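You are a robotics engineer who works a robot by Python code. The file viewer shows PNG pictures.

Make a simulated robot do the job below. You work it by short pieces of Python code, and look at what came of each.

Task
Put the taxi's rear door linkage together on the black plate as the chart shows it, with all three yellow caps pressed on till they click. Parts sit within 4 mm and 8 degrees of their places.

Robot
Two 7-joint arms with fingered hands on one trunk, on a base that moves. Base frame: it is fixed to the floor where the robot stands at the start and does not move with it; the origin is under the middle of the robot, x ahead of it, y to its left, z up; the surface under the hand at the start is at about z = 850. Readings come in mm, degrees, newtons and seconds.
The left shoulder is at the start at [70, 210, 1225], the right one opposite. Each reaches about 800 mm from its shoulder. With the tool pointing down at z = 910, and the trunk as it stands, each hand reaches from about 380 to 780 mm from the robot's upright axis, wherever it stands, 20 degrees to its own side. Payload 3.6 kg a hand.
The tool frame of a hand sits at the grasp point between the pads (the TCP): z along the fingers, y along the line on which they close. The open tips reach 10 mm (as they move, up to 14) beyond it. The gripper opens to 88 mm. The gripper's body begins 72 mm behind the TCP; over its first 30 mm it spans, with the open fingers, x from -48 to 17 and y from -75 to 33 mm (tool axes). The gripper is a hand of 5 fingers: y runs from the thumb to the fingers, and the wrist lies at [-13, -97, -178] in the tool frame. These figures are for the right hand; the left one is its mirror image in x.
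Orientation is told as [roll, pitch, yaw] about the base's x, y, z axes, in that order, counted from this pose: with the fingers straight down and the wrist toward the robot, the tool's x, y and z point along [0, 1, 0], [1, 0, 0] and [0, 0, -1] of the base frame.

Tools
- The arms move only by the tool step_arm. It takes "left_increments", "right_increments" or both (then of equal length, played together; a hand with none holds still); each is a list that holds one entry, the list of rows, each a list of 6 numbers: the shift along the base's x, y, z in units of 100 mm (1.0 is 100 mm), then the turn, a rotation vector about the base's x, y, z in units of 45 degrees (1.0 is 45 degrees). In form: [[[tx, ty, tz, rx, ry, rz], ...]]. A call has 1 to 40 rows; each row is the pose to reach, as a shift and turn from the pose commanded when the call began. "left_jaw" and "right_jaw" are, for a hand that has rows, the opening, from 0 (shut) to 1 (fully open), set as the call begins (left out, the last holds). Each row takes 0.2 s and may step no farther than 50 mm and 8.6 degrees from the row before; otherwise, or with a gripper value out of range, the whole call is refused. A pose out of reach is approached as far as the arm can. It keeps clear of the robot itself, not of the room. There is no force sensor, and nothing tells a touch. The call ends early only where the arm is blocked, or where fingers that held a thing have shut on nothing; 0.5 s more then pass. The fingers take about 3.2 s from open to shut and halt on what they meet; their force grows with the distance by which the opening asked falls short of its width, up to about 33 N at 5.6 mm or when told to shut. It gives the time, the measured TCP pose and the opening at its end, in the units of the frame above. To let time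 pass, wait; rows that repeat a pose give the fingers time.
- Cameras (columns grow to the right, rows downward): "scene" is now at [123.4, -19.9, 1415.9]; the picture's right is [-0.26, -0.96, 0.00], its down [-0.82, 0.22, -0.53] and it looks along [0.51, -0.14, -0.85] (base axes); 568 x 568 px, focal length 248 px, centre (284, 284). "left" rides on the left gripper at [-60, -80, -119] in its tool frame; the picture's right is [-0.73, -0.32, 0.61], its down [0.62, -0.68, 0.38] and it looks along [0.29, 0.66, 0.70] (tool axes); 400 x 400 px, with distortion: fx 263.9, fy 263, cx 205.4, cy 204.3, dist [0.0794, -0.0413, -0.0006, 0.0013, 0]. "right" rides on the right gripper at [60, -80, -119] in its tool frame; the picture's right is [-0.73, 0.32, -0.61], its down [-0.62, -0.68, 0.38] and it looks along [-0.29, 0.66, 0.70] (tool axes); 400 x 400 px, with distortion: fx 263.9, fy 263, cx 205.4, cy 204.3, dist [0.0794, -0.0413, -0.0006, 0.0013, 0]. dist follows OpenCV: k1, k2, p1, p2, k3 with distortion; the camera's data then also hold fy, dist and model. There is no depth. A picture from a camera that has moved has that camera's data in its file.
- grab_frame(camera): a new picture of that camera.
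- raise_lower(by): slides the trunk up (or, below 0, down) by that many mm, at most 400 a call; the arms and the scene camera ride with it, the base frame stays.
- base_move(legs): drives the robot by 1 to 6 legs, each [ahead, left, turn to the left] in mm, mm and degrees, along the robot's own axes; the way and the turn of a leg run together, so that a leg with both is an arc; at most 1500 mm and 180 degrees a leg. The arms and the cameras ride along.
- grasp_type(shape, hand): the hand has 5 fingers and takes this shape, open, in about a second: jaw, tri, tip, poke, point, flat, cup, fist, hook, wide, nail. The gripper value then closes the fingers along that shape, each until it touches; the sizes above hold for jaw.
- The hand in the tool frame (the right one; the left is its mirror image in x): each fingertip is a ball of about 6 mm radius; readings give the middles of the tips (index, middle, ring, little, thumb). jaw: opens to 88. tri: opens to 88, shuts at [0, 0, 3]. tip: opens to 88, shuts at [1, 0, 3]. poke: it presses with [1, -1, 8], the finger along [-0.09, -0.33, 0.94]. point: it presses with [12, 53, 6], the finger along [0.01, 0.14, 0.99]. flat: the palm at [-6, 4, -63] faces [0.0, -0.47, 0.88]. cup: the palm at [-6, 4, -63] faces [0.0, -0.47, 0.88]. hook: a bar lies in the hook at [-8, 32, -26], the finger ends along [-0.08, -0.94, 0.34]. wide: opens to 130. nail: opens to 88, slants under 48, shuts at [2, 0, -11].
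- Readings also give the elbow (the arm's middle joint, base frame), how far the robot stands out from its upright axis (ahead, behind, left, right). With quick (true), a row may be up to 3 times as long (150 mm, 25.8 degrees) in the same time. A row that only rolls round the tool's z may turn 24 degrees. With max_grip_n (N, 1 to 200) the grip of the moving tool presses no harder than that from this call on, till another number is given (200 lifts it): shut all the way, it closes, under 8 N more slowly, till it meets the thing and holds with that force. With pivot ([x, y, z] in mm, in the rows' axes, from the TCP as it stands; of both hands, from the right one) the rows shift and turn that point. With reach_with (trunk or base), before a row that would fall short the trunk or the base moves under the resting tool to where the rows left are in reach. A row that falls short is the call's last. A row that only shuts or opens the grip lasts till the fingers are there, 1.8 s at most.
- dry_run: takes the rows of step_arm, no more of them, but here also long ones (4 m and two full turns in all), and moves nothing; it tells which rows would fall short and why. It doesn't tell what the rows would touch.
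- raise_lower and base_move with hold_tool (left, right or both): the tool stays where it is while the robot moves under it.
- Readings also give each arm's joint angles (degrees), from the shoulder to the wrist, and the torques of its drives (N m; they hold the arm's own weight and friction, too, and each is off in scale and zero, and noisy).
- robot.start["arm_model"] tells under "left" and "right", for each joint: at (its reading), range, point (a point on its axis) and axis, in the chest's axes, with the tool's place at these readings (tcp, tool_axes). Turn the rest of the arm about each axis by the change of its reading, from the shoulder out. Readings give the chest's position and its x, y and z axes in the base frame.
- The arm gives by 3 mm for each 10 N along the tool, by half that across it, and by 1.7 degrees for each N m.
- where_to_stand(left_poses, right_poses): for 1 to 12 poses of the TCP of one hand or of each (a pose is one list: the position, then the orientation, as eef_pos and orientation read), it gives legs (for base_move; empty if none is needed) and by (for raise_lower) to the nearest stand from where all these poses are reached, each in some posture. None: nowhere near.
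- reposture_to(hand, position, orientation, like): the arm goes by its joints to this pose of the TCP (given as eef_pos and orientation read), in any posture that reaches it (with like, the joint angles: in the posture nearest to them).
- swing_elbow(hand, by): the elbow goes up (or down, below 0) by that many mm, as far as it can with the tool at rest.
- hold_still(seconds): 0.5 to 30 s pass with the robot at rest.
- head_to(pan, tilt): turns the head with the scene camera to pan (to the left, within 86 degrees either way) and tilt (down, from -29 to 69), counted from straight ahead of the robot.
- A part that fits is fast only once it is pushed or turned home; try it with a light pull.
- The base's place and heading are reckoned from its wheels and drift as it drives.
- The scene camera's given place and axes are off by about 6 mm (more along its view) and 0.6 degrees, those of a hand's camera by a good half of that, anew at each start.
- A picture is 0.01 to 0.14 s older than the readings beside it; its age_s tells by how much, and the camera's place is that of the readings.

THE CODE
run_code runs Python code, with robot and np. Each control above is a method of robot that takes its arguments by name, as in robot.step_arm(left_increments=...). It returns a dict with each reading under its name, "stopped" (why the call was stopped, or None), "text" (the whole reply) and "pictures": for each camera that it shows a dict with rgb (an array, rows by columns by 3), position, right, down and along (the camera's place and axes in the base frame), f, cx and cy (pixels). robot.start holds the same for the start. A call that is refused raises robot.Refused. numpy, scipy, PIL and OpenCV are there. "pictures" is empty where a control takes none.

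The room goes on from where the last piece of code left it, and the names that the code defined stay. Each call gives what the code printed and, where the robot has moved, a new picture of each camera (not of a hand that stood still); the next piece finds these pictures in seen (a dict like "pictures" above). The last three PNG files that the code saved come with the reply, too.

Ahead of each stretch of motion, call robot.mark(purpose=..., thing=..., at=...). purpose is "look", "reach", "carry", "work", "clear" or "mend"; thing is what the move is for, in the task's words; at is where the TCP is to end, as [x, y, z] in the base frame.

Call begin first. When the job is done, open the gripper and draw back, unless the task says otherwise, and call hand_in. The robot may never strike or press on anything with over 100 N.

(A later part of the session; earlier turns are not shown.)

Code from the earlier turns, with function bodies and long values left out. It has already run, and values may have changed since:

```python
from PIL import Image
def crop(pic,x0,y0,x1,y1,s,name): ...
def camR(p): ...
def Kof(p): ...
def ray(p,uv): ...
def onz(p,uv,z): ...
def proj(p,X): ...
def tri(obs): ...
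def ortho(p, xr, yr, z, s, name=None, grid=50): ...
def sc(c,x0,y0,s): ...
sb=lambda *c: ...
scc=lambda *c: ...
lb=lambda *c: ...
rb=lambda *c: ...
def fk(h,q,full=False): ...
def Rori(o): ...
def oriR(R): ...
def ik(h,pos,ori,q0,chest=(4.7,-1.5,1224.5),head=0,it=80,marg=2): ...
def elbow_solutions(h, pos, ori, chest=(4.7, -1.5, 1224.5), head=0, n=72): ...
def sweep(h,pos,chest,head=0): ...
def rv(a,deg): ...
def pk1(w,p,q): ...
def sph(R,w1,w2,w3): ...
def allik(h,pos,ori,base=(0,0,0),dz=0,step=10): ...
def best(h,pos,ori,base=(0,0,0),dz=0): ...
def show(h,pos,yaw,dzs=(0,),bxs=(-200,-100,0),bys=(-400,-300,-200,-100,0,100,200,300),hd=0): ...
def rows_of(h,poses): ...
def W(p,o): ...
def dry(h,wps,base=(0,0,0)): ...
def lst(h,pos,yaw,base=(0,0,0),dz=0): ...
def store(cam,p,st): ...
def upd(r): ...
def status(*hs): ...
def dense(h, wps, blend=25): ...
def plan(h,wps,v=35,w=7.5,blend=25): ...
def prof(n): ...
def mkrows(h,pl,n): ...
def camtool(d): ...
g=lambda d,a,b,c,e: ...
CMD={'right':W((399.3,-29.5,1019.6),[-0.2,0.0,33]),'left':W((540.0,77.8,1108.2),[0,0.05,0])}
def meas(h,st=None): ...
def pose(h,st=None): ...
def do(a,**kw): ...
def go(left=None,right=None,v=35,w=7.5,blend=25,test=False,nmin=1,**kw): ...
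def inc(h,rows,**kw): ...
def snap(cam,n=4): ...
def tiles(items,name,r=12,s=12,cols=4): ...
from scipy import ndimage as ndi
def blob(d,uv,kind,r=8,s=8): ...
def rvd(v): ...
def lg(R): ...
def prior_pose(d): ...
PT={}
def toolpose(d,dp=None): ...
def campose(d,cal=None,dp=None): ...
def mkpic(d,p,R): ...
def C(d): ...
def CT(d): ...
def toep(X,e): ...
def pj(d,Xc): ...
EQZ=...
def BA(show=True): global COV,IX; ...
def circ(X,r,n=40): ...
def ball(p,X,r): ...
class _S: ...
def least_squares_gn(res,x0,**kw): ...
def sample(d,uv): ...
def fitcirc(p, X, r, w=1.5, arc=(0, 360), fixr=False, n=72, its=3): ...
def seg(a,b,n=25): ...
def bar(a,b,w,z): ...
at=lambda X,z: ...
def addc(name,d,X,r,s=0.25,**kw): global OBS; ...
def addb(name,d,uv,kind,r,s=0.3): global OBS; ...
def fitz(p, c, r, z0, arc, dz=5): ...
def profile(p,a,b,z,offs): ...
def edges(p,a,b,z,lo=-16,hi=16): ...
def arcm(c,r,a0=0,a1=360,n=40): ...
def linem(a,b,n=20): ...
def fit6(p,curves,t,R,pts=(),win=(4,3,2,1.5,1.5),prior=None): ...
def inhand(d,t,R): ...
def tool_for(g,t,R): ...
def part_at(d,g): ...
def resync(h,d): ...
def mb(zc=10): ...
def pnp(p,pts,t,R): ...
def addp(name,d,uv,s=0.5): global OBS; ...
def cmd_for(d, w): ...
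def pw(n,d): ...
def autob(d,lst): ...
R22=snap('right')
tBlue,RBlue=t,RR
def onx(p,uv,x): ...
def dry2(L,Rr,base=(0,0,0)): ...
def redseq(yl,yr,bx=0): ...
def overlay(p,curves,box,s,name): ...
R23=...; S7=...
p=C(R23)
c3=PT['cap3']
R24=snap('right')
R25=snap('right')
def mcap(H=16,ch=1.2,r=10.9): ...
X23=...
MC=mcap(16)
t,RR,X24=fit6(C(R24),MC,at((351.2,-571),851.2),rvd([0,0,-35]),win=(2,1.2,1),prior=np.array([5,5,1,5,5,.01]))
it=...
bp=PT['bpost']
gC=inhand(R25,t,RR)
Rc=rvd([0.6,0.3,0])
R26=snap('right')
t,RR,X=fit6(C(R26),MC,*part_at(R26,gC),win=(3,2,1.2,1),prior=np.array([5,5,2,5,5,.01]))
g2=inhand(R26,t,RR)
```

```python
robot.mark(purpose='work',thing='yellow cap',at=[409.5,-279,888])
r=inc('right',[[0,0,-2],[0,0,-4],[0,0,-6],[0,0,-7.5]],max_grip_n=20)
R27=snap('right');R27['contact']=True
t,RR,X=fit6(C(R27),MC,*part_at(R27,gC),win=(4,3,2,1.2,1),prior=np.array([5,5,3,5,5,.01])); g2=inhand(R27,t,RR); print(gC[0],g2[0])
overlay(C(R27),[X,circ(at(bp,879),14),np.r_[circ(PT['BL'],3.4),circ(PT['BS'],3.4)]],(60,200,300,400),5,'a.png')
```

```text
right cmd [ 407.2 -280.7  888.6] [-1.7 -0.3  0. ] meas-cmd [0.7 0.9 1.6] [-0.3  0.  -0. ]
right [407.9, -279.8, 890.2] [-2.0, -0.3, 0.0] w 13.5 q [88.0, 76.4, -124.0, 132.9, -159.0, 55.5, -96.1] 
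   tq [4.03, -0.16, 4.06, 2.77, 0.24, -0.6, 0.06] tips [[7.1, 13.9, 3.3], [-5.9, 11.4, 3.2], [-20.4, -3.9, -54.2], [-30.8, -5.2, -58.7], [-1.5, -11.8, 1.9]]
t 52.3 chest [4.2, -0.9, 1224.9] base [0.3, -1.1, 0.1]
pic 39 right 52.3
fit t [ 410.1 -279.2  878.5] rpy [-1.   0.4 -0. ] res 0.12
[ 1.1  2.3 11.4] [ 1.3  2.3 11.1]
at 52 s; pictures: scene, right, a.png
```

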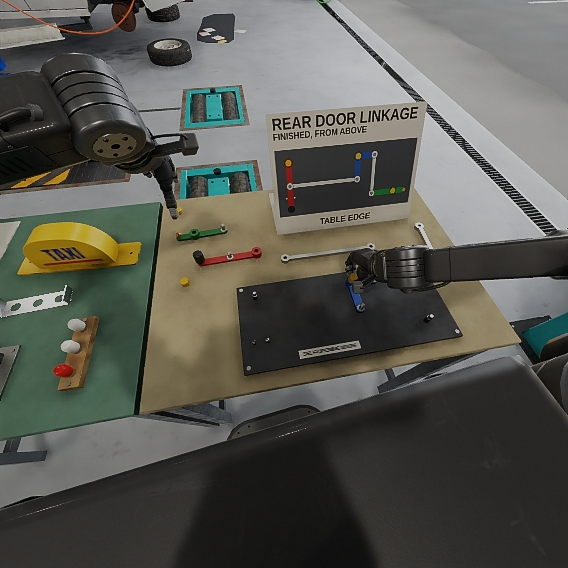

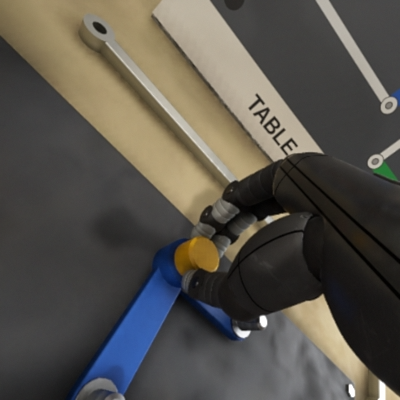

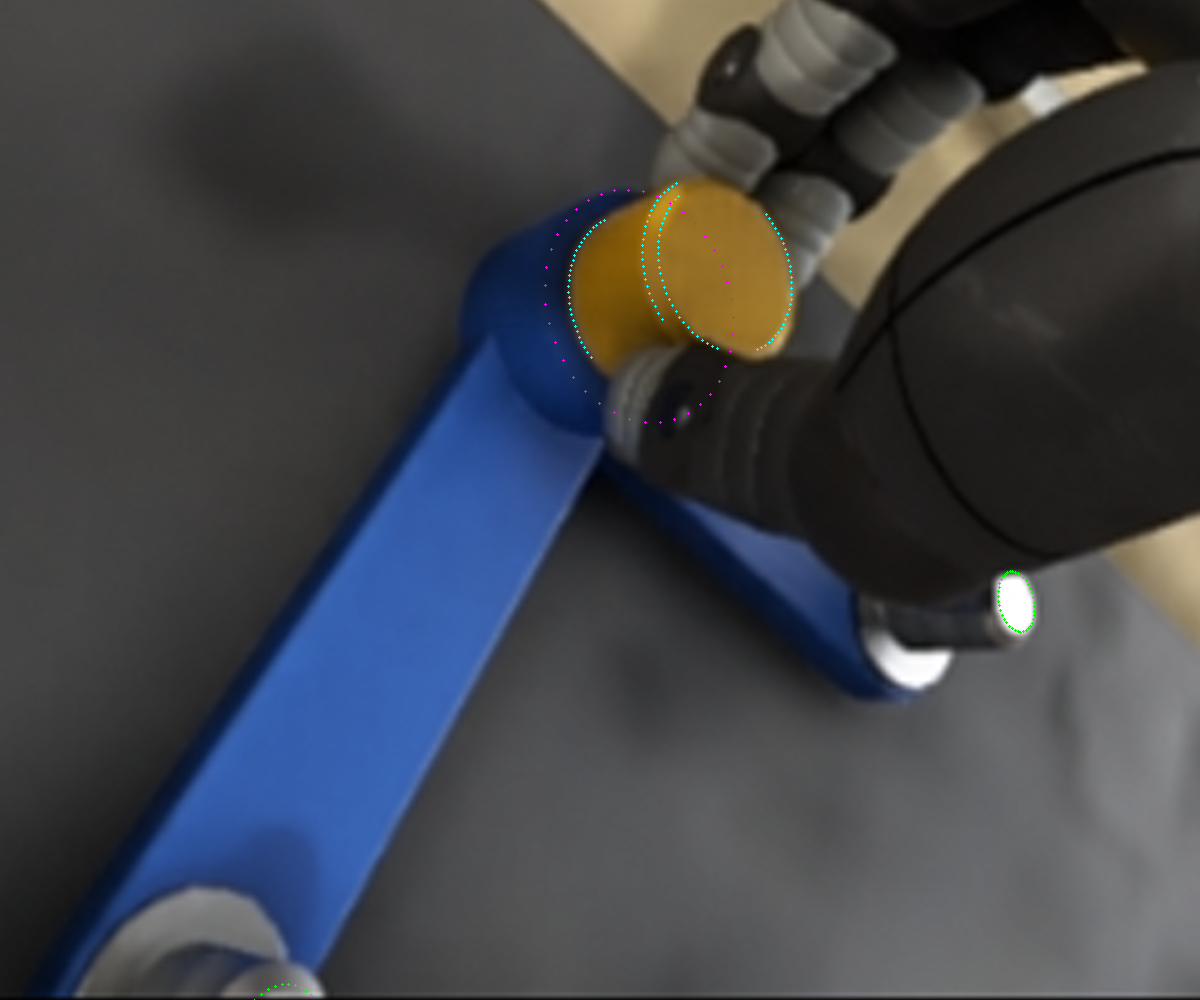

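```python
MB4=[arcm((0,0,0),14,-110,-55,20),arcm((0,0,18),14,-130,-60,20),linem((14,-10,0),(58,-10,0)),linem((14,-10,8),(58,-10,8)),linem((14,10,8),(58,10,8)),linem((10,14,0),(10,55,0),12),arcm((0,60,28),3.5),arcm((75,0,9.5),9,120,240,20)]
def capgap(d,M,t0,R0,Mc,yaw):
    p=C(d); t,RR,X=fit6(p,M,t0,R0,win=(3,2,1.2,1),prior=np.array([3,3,.3,.1,.1,2]))
    zs=np.arange(15,30,0.1); pts=np.vstack([c[0] for c in Mc[:1]+Mc[2:3]])@rvd([0,0,yaw]).T
    col=np.array([sample(p,proj(p,pts+t+[0,0,z])) for z in zs]); g=np.linalg.norm(ndi.gaussian_filter1d(col,3,axis=0,order=1),axis=2)
    z=zs[g.mean(1).argmax()]; print('cap gap',round(z-18,1),'bottom arc',round(zs[g[:,:30].mean(1).argmax()]-18,1),'top arc',round(zs[g[:,30:].mean(1).argmax()]-18,1))
    return [X,pts+t+[0,0,z]]
capgap(R26,MB4,tBlue,RBlue,MC,0);capgap(R27,MB4,tBlue,RBlue,MC,0)
r=inc('right',[[0.3,0,-2],[0.5,0,-4],[0.5,0,-6]])
R28=snap('right');R28['contact']=True
overlay(C(R28),capgap(R28,MB4,tBlue,RBlue,MC,0),(60,200,300,400),5,'a.png')
```

```text
fit t [ 408.2 -279.2  861.2] rpy [  0.    0.3 174.2] res 0.13
cap gap 7.4 bottom arc 7.2 top arc 7.6
fit t [ 408.6 -278.1  861.1] rpy [  0.    0.3 174.1] res 0.09
cap gap 1.5 bottom arc 1.8 top arc 1.4
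right cmd [ 407.7 -280.7  882.6] [-1.7 -0.3  0. ] meas-cmd [1.  1.7 5.6] [-0.3 -0.4  0.1]
right [408.7, -279.0, 888.2] [-2.0, -0.7, 0.1] w 14.4 q [87.3, 76.0, -123.9, 132.2, -159.8, 55.1, -95.5] 
   tq [1.21, -0.75, 1.61, 2.19, 0.95, -0.71, 0.07] tips [[6.7, 13.6, 2.5], [-5.9, 11.4, 3.2], [-20.4, -3.9, -54.2], [-30.8, -5.2, -58.7], [-0.5, -13.3, 1.2]]
t 53.2 chest [0.5, -0.0, 1223.4] base [0.3, -1.1, 0.1]
pic 40 right 53.2
fit t [ 409.1 -277.6  861.2] rpy [  0.    0.3 174.2] res 0.09
cap gap 1.1 bottom arc 1.2 top arc 0.9
at 53 s; pictures: scene, a.png
```

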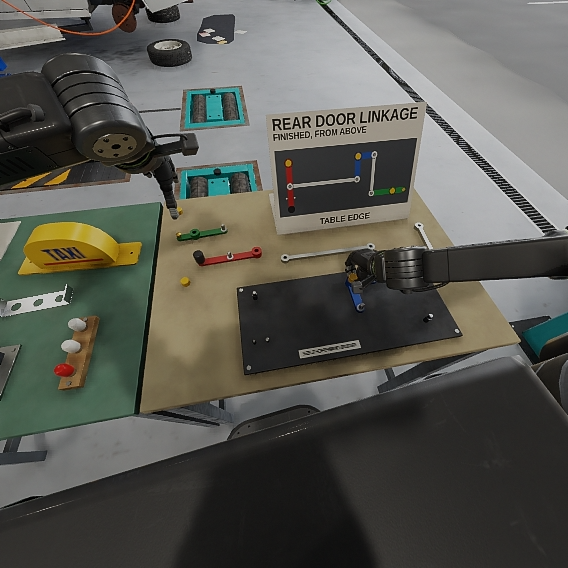

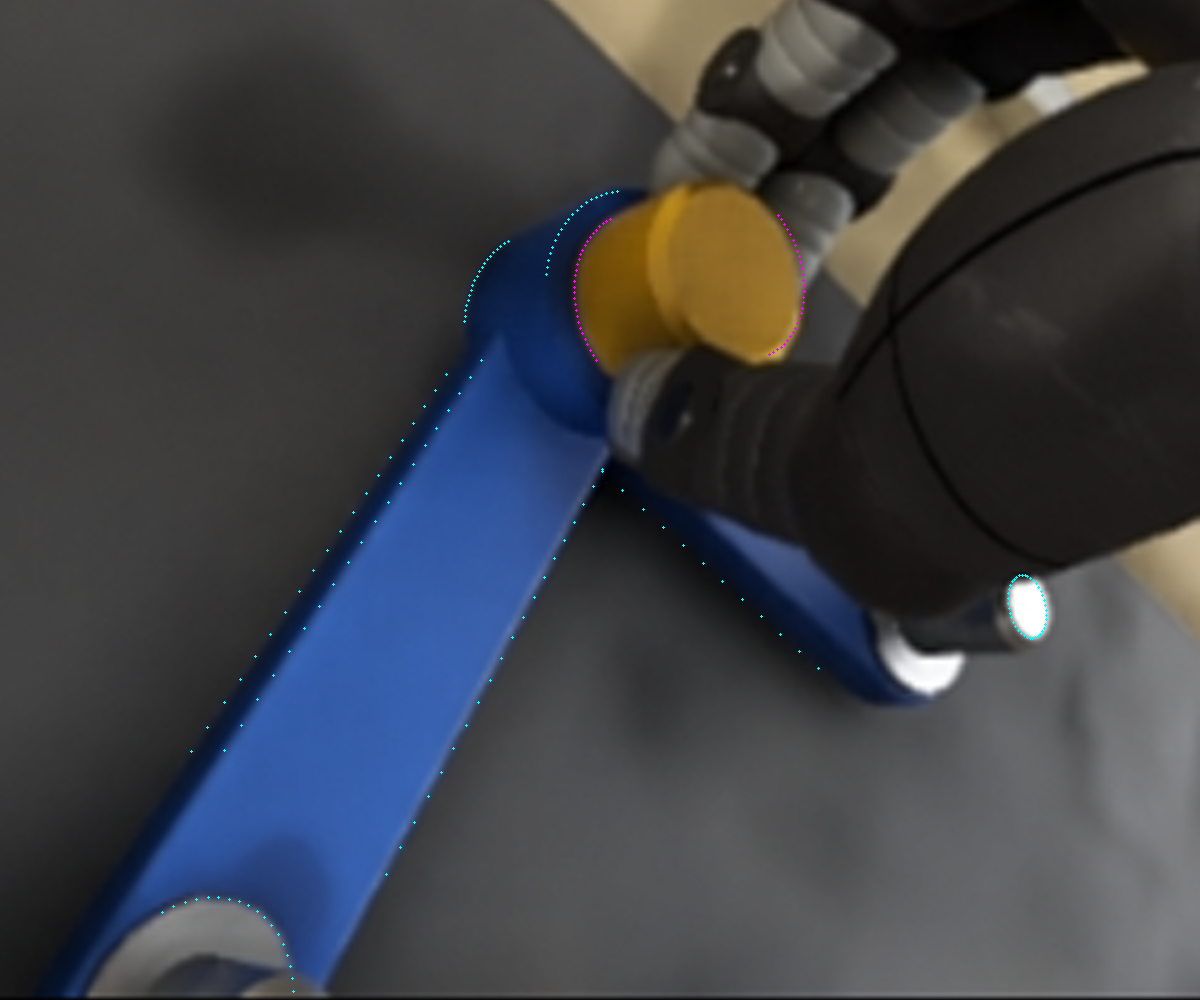

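```python
r=inc('right',[[0,0,3],[0,0,6],[0,0,9.5]])
R29=snap('right');R29['contact']=True
overlay(C(R29),capgap(R29,MB4,tBlue,RBlue,MC,0),(60,200,300,400),5,'a.png')
```

```text
right cmd [ 407.7 -280.7  892.1] [-1.7 -0.3  0. ] meas-cmd [ 1.6  0.9 -1.8] [-0.3  0.   0.1]
right [409.3, -279.8, 890.3] [-2.0, -0.3, 0.1] w 12.9 q [87.8, 76.5, -123.7, 132.9, -158.7, 55.5, -96.4] 
   tq [8.25, 0.9, 7.28, 3.44, -0.68, -0.52, 0.09] tips [[7.5, 14.2, 3.7], [-6.8, 12.0, 3.4], [-20.4, -3.9, -54.2], [-30.8, -5.2, -58.7], [-0.1, -11.7, 1.6]]
t 54.2 chest [3.4, -2.2, 1224.4] base [0.3, -1.1, 0.1]
pic 41 right 54.2
fit t [ 409.1 -277.7  861.1] rpy [  0.    0.3 174.1] res 0.09
cap gap 0.6 bottom arc 1.1 top arc 0.3
at 54 s; pictures: scene, a.png
```

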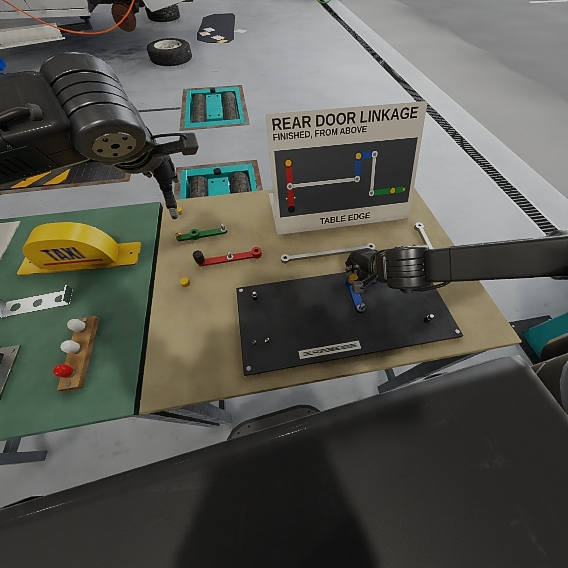

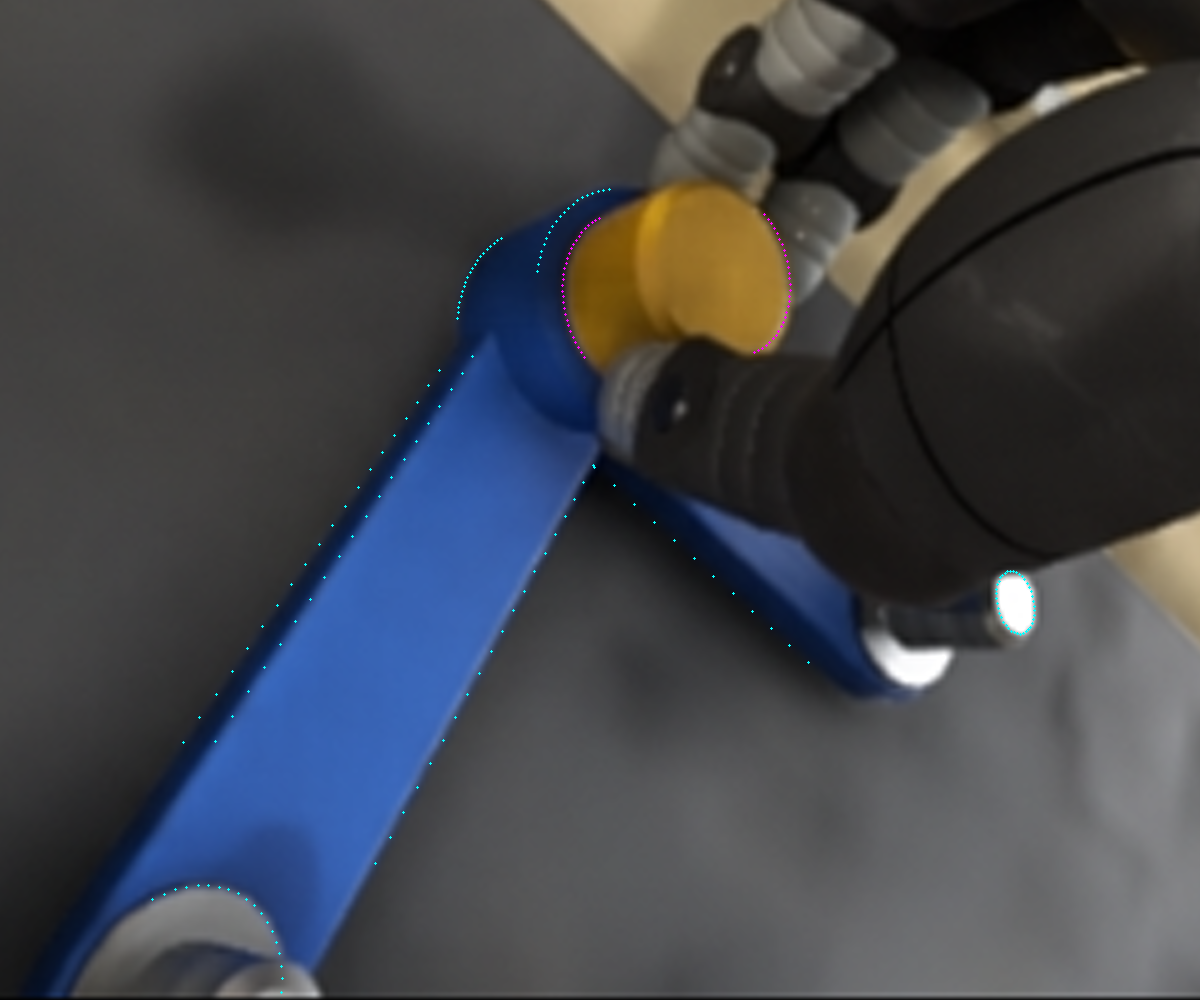

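```python
robot.mark(purpose='clear',thing='yellow cap',at=[408,-281,925])
r=inc('right',[[0,0,-2]],right_jaw=0.48)
rh_=PT['rhub'];kn=PT['knob']
robot.mark(purpose='reach',thing='red lever',at=[float(rh_[0]),float(rh_[1]),863])
r=robot.grasp_type(shape='tri',hand='left'); upd(r)
r=go(right=[W((408,-280.7,925),0),W(at(rh_,925),-17),W(at(rh_,895),-17)],left=[W((570,100,1000),-75),W(at(kn,950),-102),W(at(kn,925),-102)],v=35,blend=18,left_jaw=0.46)
if r:
    R30=snap('right');L2=snap('left');S8=snap('scene')
    allp=np.array(list(PT.values()))
    overlay(C(R30),[circ(rh_,14),allp],(0,0,400,400),2.8,'a.png');overlay(C(L2),[np.r_[circ(rh_,14),circ(kn,13)],allp],(0,0,400,400),2.8,'b.png')
```

```text
right cmd [ 407.7 -280.7  890.1] [-1.7 -0.3  0. ] meas-cmd [ 0.6  0.4 -0.6] [-0.3 -0.1  0.1]
right [408.3, -280.3, 889.5] [-2.0, -0.4, 0.1] w 17.7 q [87.7, 76.4, -123.6, 132.7, -158.8, 55.4, -96.4] 
   tq [6.33, 0.52, 5.4, 2.14, -0.24, -0.06, 0.0] tips [[6.5, 17.4, 2.9], [-7.4, 13.5, 4.0], [-20.4, -3.9, -54.2], [-30.8, -5.2, -58.7], [1.1, -15.6, 3.0]]
t 54.9 chest [3.7, -1.6, 1223.2] base [0.3, -1.1, 0.1]
rows 16
left cmd [580.9  91.4 925. ] [   0.    0. -102.] meas-cmd [-1.3  0.8  0.7] [0.1 0.1 0.2]
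right cmd [574.4 -63.2 895. ] [  0.   0. -17.] meas-cmd [-0.8  0.7  0.4] [-0.2  0.2  0. ]
left [579.6, 92.2, 925.7] [-0.1, 0.1, -101.8] w 39.8 q [77.3, 25.6, -89.0, 58.2, 119.2, -69.3, -78.7] 
   tq [10.2, -0.76, 7.91, 0.28, 0.38, 0.02, -0.05] tips [[-6.7, 25.5, 2.9], [7.0, 26.6, 2.7], [20.8, -6.5, -45.4], [31.4, -6.0, -52.3], [0.1, -26.9, 1.9]]
right [573.6, -62.5, 895.4] [-0.2, 0.1, -17.0] w 42.7 q [89.7, 18.8, -117.0, 91.1, -131.2, 68.5, -73.3] 
   tq [13.29, 1.14, 5.77, 0.01, -0.25, 0.07, -0.05] tips [[7.4, 26.7, 3.3], [-6.8, 27.5, 2.8], [-21.9, -6.0, -47.0], [-30.1, -6.7, -52.1], [0.5, -27.1, 3.4]]
t 60.4 chest [3.8, 0.4, 1223.7] base [0.3, -1.1, 0.1]
pic 42 right 60.4
pic 43 left 60.4
pic 44 scene 60.4
at 60 s; pictures: scene, right, left, a.png, b.png
```

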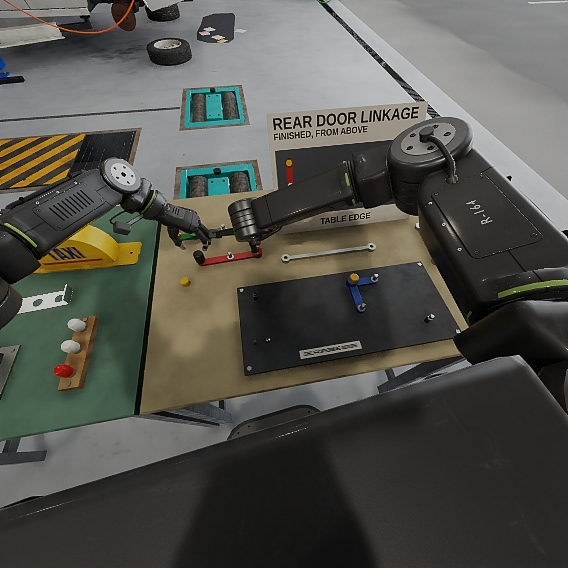

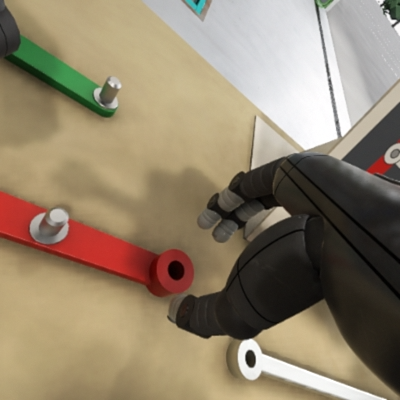

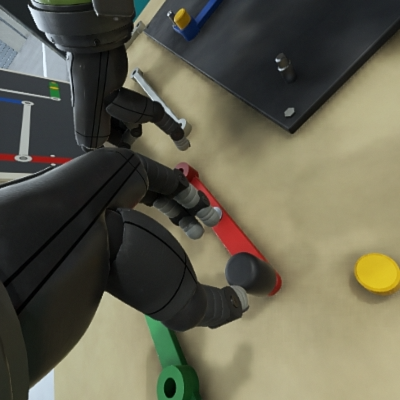

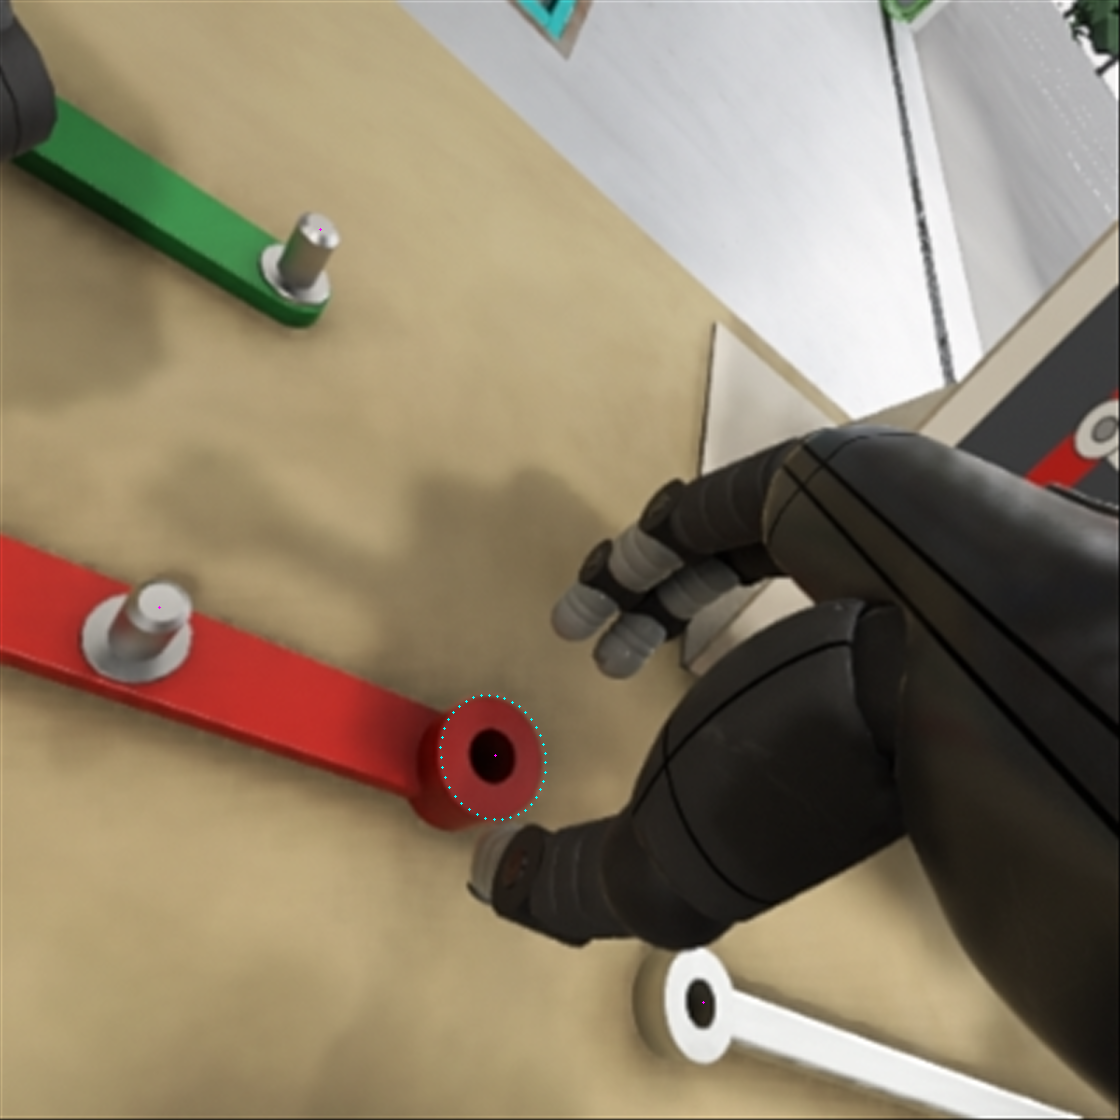

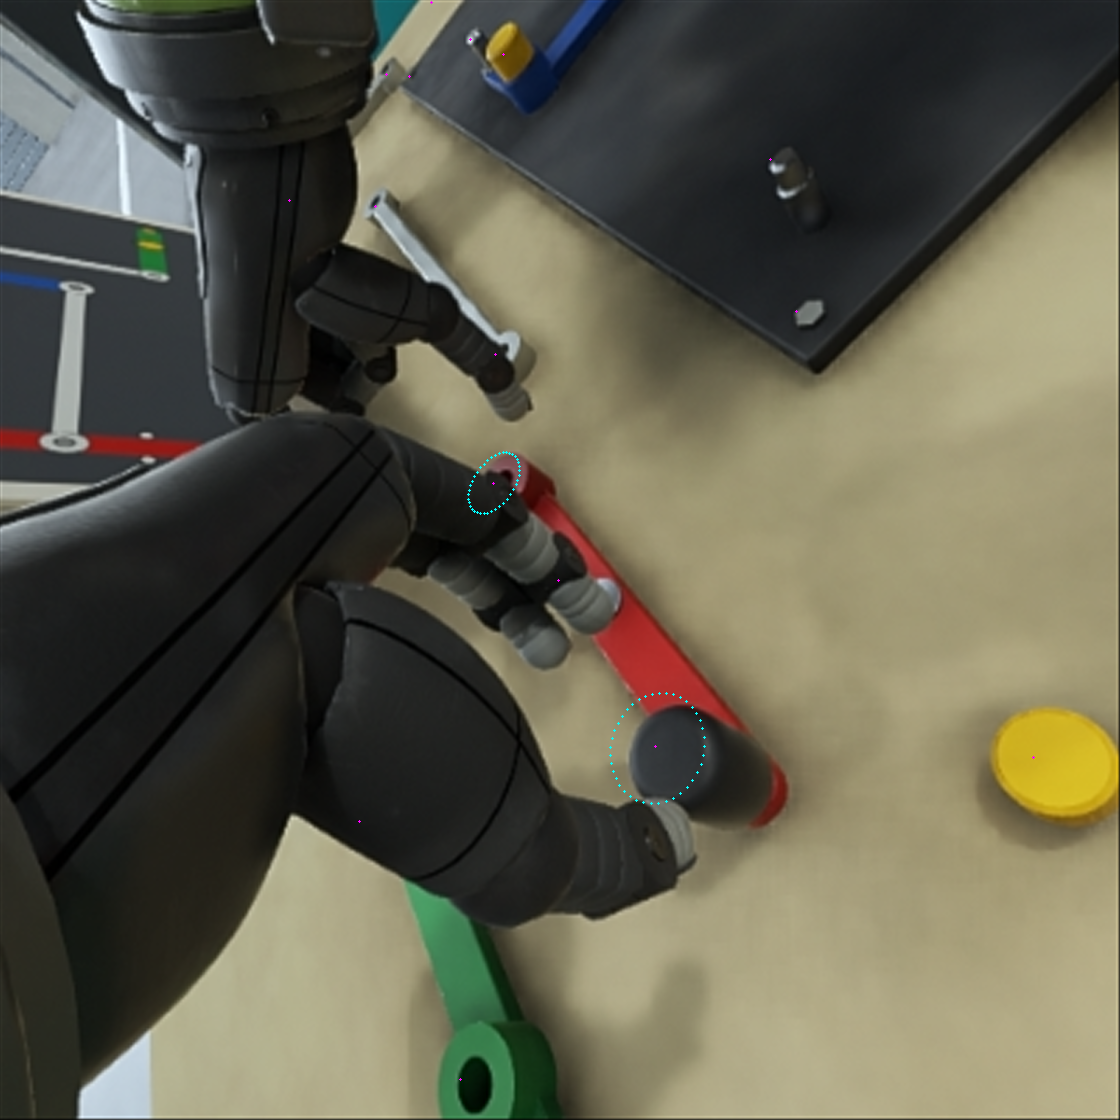

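```python
q=lambda *c: sc(c,0.5/2.8+0.33,0.5/2.8+0.33,2.8)
it=[addc('rhub',R30,PT['rhub'],6.2),addc('rpin',R30,PT['rpin'],3.4,w=.5),addp('gpin',R30,q(319,228))]+autob(R30,[('llL','dark',12)])
it+=[addb('scrFL',L2,q(809,313),'bright',9),addb('ghub',L2,q(475,1083),'dark',13),addp('rpost',L2,q(782,158)),addp('BS',L2,q(473,36),0.7),addb('llR',L2,q(379,203),'dark',4,0.6),addp('knob',L2,q(668,753),1.0)]
tiles(it,'a.png',r=18,s=7,cols=5)
BA(show=['rhub','rpin','knob','rpost','gpin','ghub','cap1'])
p=C(L2); print(fitcirc(p,PT['knob']-[0,0,2],12.8,arc=(-130,0)),fitcirc(p,at(PT['cap1'],867),9.7,w=.8))
allp=np.array(list(PT.values()));rh_=PT['rhub'];kn=PT['knob']
overlay(C(L2),[np.r_[circ(rh_,14),circ(kn-[0,0,2],13),circ(at(kn,859),13)],allp],(100,0,400,400),2.8,'b.png')
print(toolpose(L2)[0],toolpose(R30)[0])
```

```text
rhub 42 [574.1 -62.5 869.6] 6.12 0.01
rpin 42 [578.3  11.9 878.3] 3.42 0.02
cost 60.8 dof 163
scene [-1.31  1.04  5.89 -0.27  0.18 -0.36] [1.48 2.3  1.98 0.18 0.12 0.09]
left [-2.12 -1.91 -0.77 -0.28  0.38  0.03] [1.49 1.2  1.7  0.13 0.16 0.11]
right [-0.95 -2.59  1.5   0.32  0.06  0.04] [1.3  0.95 1.58 0.08 0.09 0.06]
cap1 [526.7 138.2 858.1] [0.8 0.6 2.3]
ghub [689.1 100.7 868.3] [0.7 0.6 2.2]
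gpin [686.5  15.7 877.3] [0.8 0.6 2.2]
knob [581.4  92.3 894.5] [0.7 0.6 2.3]
rhub [574.4 -62.3 868.4] [0.4 0.5 2.2]
rpin [578.3  12.4 877.3] [0.5 0.5 2.2]
rpost [431.3 -29.2 887.5] [0.5 0.6 2.2]
big []
(array([582.1,  91.9, 892.5]), np.float64(12.155232560834117), 0.07846342977763522) (array([526.5, 138.8, 867. ]), np.float64(9.921582239992986), 0.11395052454739445)
[580.2  91.6 925.6] [574.3 -62.8 895. ]
at 60 s; pictures: a.png, b.png
```

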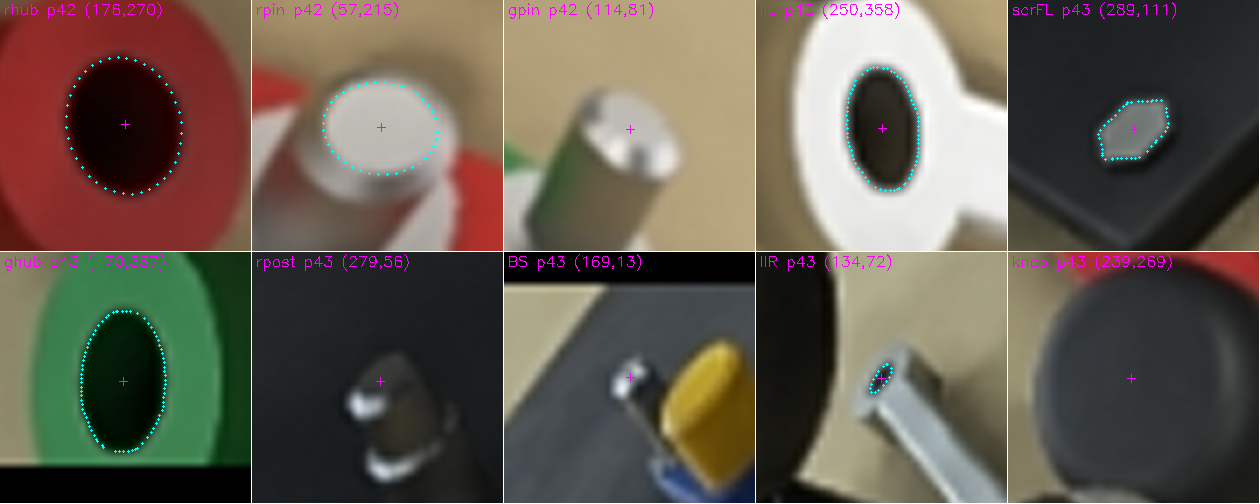

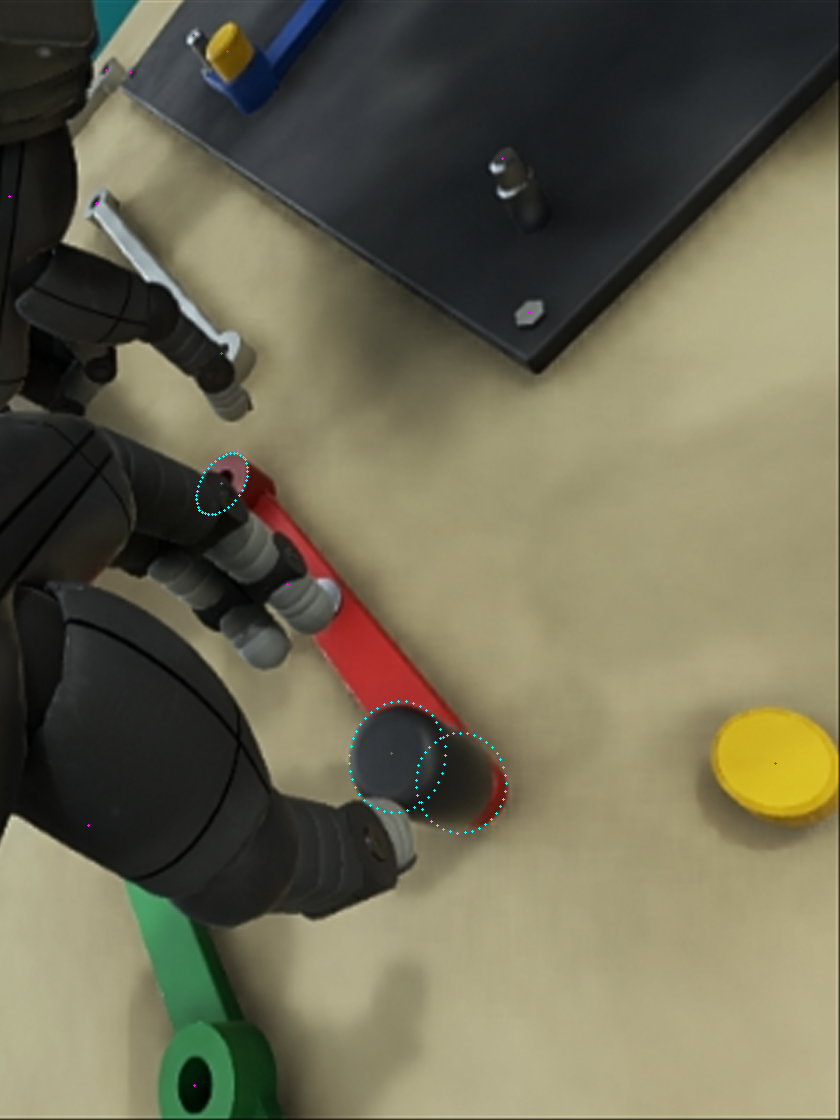

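```python
hv=lambda a: np.array([np.cos(np.radians(a)),np.sin(np.radians(a)),0])
def inc2(Lrows,Rrows,**kw):
    f=lambda rows:[[[float(x) for x in np.r_[np.array(q[:3])/100,(np.array(q[3:])/45 if len(q)>3 else np.zeros(3))]] for q in rows]]
    return do({'left_increments':f(Lrows),'right_increments':f(Rrows)},**kw)
r=go(right=[cmd_for(R30,W(at(rh_,862.3)-0.7*hv(-17),-17))],left=[cmd_for(L2,W(np.array([582.3,92.2,881])-0.7*hv(-102),-102))],v=18)
r=inc2([[0,0,0]],[[0,0,0]],left_jaw=0.0,right_jaw=0.0,max_grip_n=20)
R31=snap('right');L3=snap('left')
MR=[arcm((0,0,18),6.2),arcm((0,0,18),14,-150,40),linem((18,-10,8),(60,-10,8)),linem((18,10,8),(60,10,8)),linem((20,10,0.5),(60,10,0.5)),arcm((75,0,27.3),3.4),arcm((75,0,9.3),9,20,160)]
tR,RRd,X=fit6(C(R31),MR,rh_-[0,0,18],rvd([0,0,87.1]),win=(4,3,2,1.2,1))
Image.fromarray(np.hstack([overlay(C(R31),[X],(0,100,280,380),2.5,None),overlay(C(L3),[X],(100,80,380,360),2.5,None)])).save('a.png')
```

```text
rows 5
left cmd [583.2  92.7 880.4] [   0.1   -0.1 -102.1] meas-cmd [0.1 0.3 1.7] [0.1 0.1 0.3]
right cmd [573.9 -62.5 862.3] [  0.1  -0.1 -17. ] meas-cmd [-0.5 -0.1 -0.4] [-0.3 -0.   0. ]
left [583.3, 93.0, 882.1] [-0.1, 0.0, -101.8] w 39.8 q [72.6, 22.3, -88.0, 51.0, 118.2, -68.3, -84.2] 
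   tq [10.24, -0.69, 6.98, 0.64, 0.31, 0.11, -0.01] tips [[-6.7, 25.5, 2.9], [7.0, 26.6, 2.7], [20.8, -6.5, -45.4], [31.4, -6.0, -52.3], [0.1, -26.9, 1.9]]
right [573.4, -62.6, 861.9] [-0.2, -0.2, -17.0] w 42.7 q [85.9, 17.3, -118.5, 87.8, -134.7, 66.5, -71.4] 
   tq [12.64, 0.38, 5.38, 0.2, -0.33, 0.16, -0.03] tips [[7.4, 26.7, 3.3], [-6.8, 27.5, 2.8], [-21.9, -6.0, -47.0], [-30.1, -6.7, -52.1], [0.5, -27.1, 3.4]]
t 62.0 chest [3.9, 0.3, 1223.7] base [0.3, -1.1, 0.1]
left cmd [583.2  92.7 880.4] [   0.1   -0.1 -102.1] meas-cmd [ 0.2 -0.1  1.7] [0.1 0.1 0.3]
right cmd [573.9 -62.5 862.3] [  0.1  -0.1 -17. ] meas-cmd [-0.3  0.3 -0.6] [-0.3 -0.   0. ]
left [583.4, 92.6, 882.1] [-0.1, 0.0, -101.8] w 14.8 q [72.5, 22.3, -88.0, 51.1, 118.2, -68.2, -84.1] 
   tq [10.29, 0.21, 6.8, 0.68, 0.25, -0.09, -0.04] tips [[-8.7, 12.4, 3.4], [6.2, 14.1, 2.9], [21.1, -5.8, -50.6], [30.5, -6.2, -55.4], [-0.7, -16.5, 1.9]]
right [573.6, -62.2, 861.7] [-0.2, -0.2, -17.0] w 19.3 q [85.9, 17.2, -118.4, 87.7, -134.7, 66.5, -71.3] 
   tq [13.13, 0.42, 5.64, -0.43, -0.32, 0.25, -0.09] tips [[7.8, 15.4, 2.8], [-7.3, 14.9, 3.5], [-20.3, -6.3, -50.4], [-29.9, -6.2, -56.3], [0.0, -17.6, 2.7]]
t 63.8 chest [4.1, 0.2, 1223.7] base [0.3, -1.1, 0.1]
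pic 45 right 63.8
pic 46 left 63.8
fit t [573.9 -61.3 850.2] rpy [-0.  -0.5 87. ] res 0.11
at 64 s; pictures: scene, right, left, a.png
```

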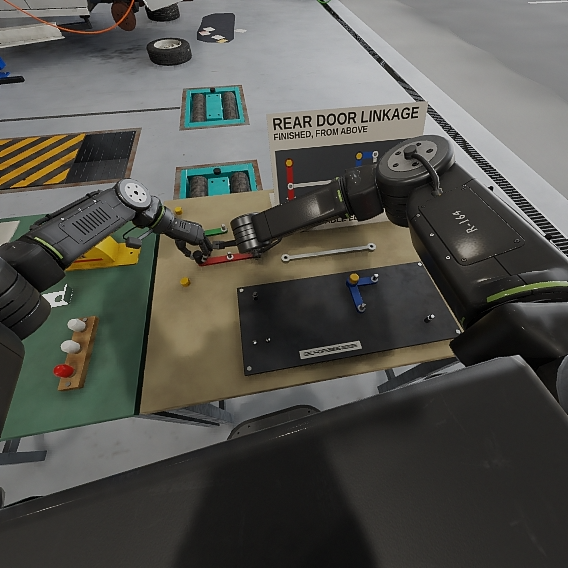

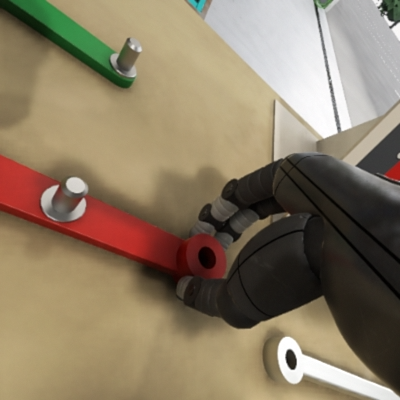

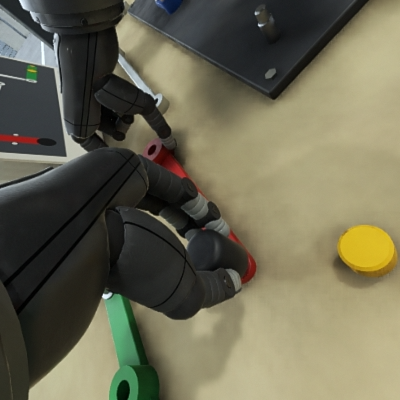

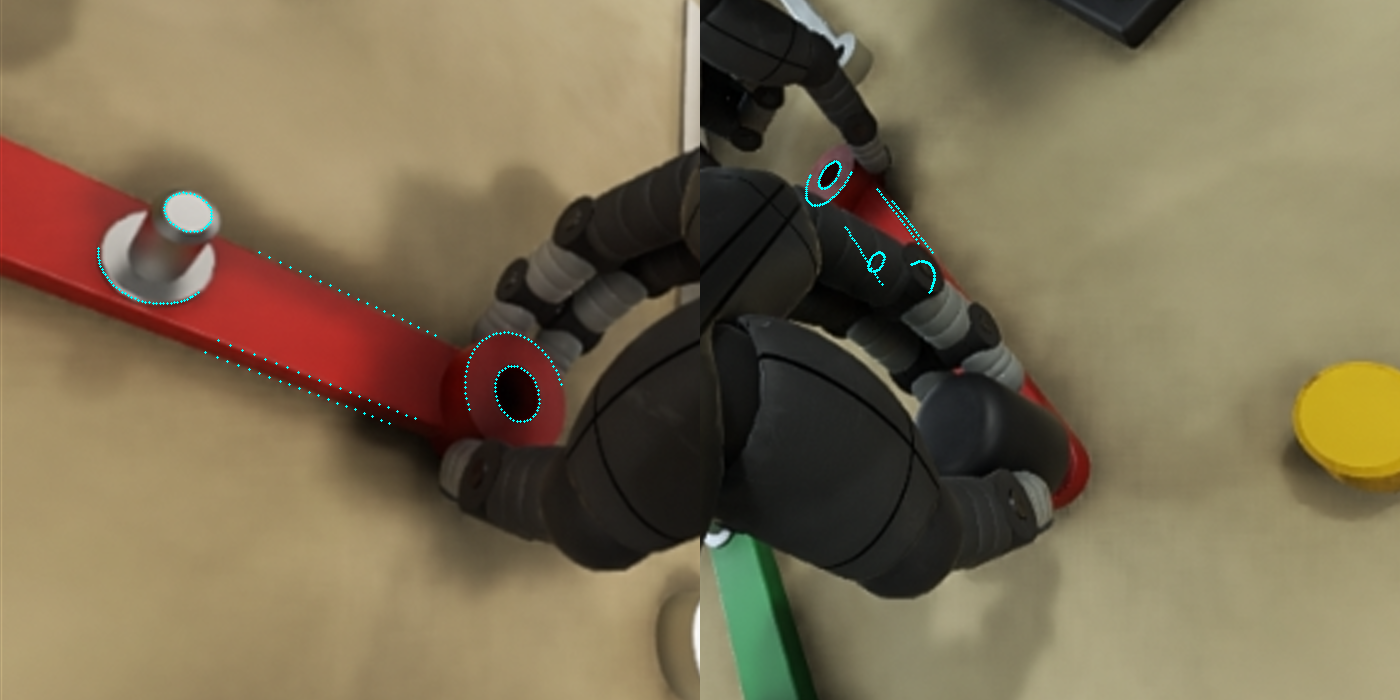

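```python
def go2(t0,R0_,wps,v=22,w=4.5,blend=15,test=False,**kw):
    # move both hands rigidly with the part frame (t0,R0_)
    CMD['part']=(np.array(t0,float),R0_); pl=plan('part',wps,v,w,blend); n=1
    while prof(n)[1]<pl[2][-1]: n+=1
    rows=np.array(mkrows('part',pl,n)[0]); del CMD['part']; a={}
    for h in('left','right'):
        p=CMD[h][0]; a[h+'_increments']=[[[float(x) for x in np.r_[(t0+q[:3]*100+rvd(q[3:]*45)@(p-t0)-p)/100,q[3:]]] for q in rows]]
    t=robot.dry_run(**a)['text']
    if test or not t.startswith('every row'): print('NOT MOVED',n,t); return None
    print('rows',n); return do(a,**kw)
rp=PT['rpost']; Rr0=rvd([0,0,87]); Rr1=rvd([0,0,175])
go2(tR,Rr0,[(at(tR,905),Rr0),(at(rp,912),Rr1),(at(rp,860),Rr1)],test=True)
robot.mark(purpose='carry',thing='red lever',at=[431.3,-29.2,872])
r=go2(tR,Rr0,[(at(tR,905),Rr0),(at(rp,912),Rr1)])
if r:
    R32=snap('right');L4=snap('left');S9=snap('scene')
    gR=inhand(R31,tR,RRd)
    t,RR,X=fit6(C(R32),MR,*part_at(R32,gR),win=(5,4,3,2,1.2,1)); g2=inhand(R32,t,RR); print(g2[0]-gR[0],lg(g2[1]@gR[1].T))
    allp=np.array([PT[n] for n in('rpost','scrFL','scrNL','stopL','stopR','cap1','llL','BS','BL','ghub','gpin')])
    overlay(C(R32),[X,allp],(0,0,400,400),2.8,'a.png');overlay(C(L4),[X,allp],(0,0,400,400),2.8,'b.png')
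```

```text
NOT MOVED 26 left hand would fall short: row 19, 20, 21, 22, 23 (row 19: joint 4 at its end (1 is at the shoulder); short by 16.0 mm and 4.0 degrees; another posture of the arm reaches the last pose; with reach_with the robot looks for a place from which the rows are in reach)
left fingertips at the last pose, as now bent (base frame): [[287.0, -26.0, 887.0], [291.0, -11.0, 888.0], [275.0, 8.0, 942.0], [278.0, 17.0, 947.0], [260.0, -11.0, 889.0]]
right fingertips at the last pose, as now bent (base frame): [[430.0, -12.0, 870.0], [444.0, -17.0, 870.0], [450.0, -42.0, 924.0], [459.0, -45.0, 929.0], [427.0, -45.0, 871.0]]
NOT MOVED 24 left hand would fall short: row 19, 20, 21, 22, 23, 24 (row 19: joint 4 at its end (1 is at the shoulder); short by 14.0 mm and 4.0 degrees; another posture of the arm reaches the last pose; with reach_with the robot looks for a place from which the rows are in reach)
left fingertips at the last pose, as now bent (base frame): [[287.0, -26.0, 939.0], [291.0, -11.0, 940.0], [275.0, 8.0, 994.0], [278.0, 17.0, 999.0], [260.0, -11.0, 941.0]]
right fingertips at the last pose, as now bent (base frame): [[430.0, -12.0, 922.0], [444.0, -17.0, 922.0], [450.0, -42.0, 976.0], [459.0, -45.0, 981.0], [427.0, -45.0, 923.0]]
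at 64 s; pictures: scene
```

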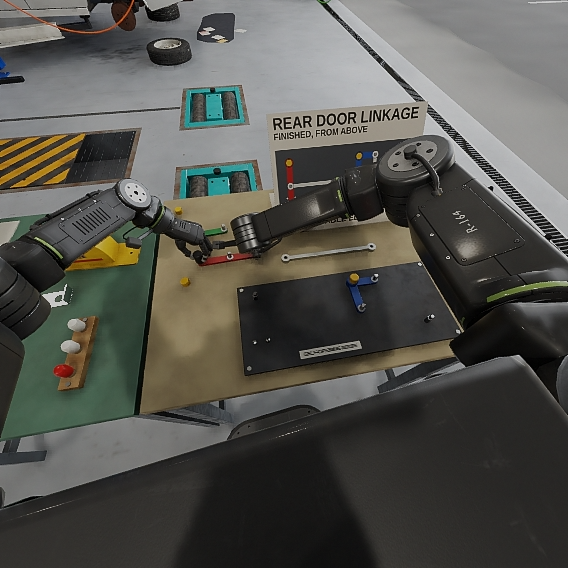

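```python
for dz in(30,50):
    print(dz); go2(tR,Rr0,[(at(tR,900.5-dz),Rr0),(np.array([500,-52,900.-dz]),rvd([0,0,145])),(at(rp,902-dz),Rr1),(at(rp,857-dz),Rr1)],test=True)
for dz in (0,50):
    lst('left',(277,-15,933),-14,dz=dz);lst('right',(431,-29,874),71,dz=dz)
```

```text
30
NOT MOVED 24 every row is in reach
left fingertips at the last pose, as now bent (base frame): [[287.0, -26.0, 854.0], [291.0, -11.0, 855.0], [275.0, 8.0, 909.0], [278.0, 17.0, 914.0], [260.0, -11.0, 856.0]]
right fingertips at the last pose, as now bent (base frame): [[430.0, -12.0, 837.0], [444.0, -17.0, 837.0], [450.0, -42.0, 891.0], [459.0, -45.0, 896.0], [427.0, -45.0, 838.0]]
50
NOT MOVED 24 every row is in reach
left fingertips at the last pose, as now bent (base frame): [[287.0, -26.0, 834.0], [291.0, -11.0, 835.0], [275.0, 8.0, 889.0], [278.0, 17.0, 894.0], [260.0, -11.0, 836.0]]
right fingertips at the last pose, as now bent (base frame): [[430.0, -12.0, 817.0], [444.0, -17.0, 817.0], [450.0, -42.0, 871.0], [459.0, -45.0, 876.0], [427.0, -45.0, 818.0]]
left (277, -15, 933) -14 (0, 0, 0) 0
     1 30 [ 125  -21 -134  142   44  -65  165]
     1 30 [ 125  -21 -134  142 -136   65  -15]
     1 45 [ 114  -12 -131  142   43  -75  153]
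     1 45 [ 114  -12 -131  142 -137   75  -27]
right (431, -29, 874) 71 (0, 0, 0) 0
     2 45 [ 105   21 -145  110   20   -8   77]
     2 45 [ 105   21 -145  110 -160    8 -103]
     15 60 [  96   30 -132  110   58  -17   30]
     15 60 [  96   30 -132  110 -122   17 -150]
     30 75 [  84   36 -116  110   65  -28   14]
     6 75 [  84   36 -116  110 -115   28 -166]
     34 90 [ 70  40 -98 110  65 -39   4]
     30 105 [ 54  40 -79 110  62 -50  -4]
     19 120 [ 40  36 -61 110  58 -61 -11]
     3 120 [  40   36  -61  110 -122   61  169]
     9 135 [ 28  28 -46 110  53 -72 -19]
     9 135 [  28   28  -46  110 -127   72  161]
left (277, -15, 933) -14 (0, 0, 0) 50
     4 45 [ 106  -16 -139  137   36  -76  157]
     4 45 [ 106  -16 -139  137 -144   76  -23]
     6 225 [-37 -17 -41 137 -37 -73  -1]
right (431, -29, 874) 71 (0, 0, 0) 50
     1 45 [  97   19 -145  104   -2   -8   96]
     14 60 [  89   27 -132  104   48  -14   36]
     14 60 [  89   27 -132  104 -132   14 -144]
     29 75 [  78   34 -117  104   60  -24   14]
     6 75 [  78   34 -117  104 -120   24 -166]
     40 90 [  64   38 -100  104   62  -34    2]
     36 105 [ 50  38 -81 104  60 -45  -7]
     25 120 [ 36  34 -63 104  56 -55 -15]
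     7 120 [  36   34  -63  104 -124   55  165]
     16 135 [ 25  28 -48 104  51 -65 -24]
     15 135 [  25   28  -48  104 -129   65  156]
     7 150 [ 17  19 -35 104  45 -74 -32]
     7 150 [  17   19  -35  104 -135   74  148]
at 64 s; pictures: scene
```

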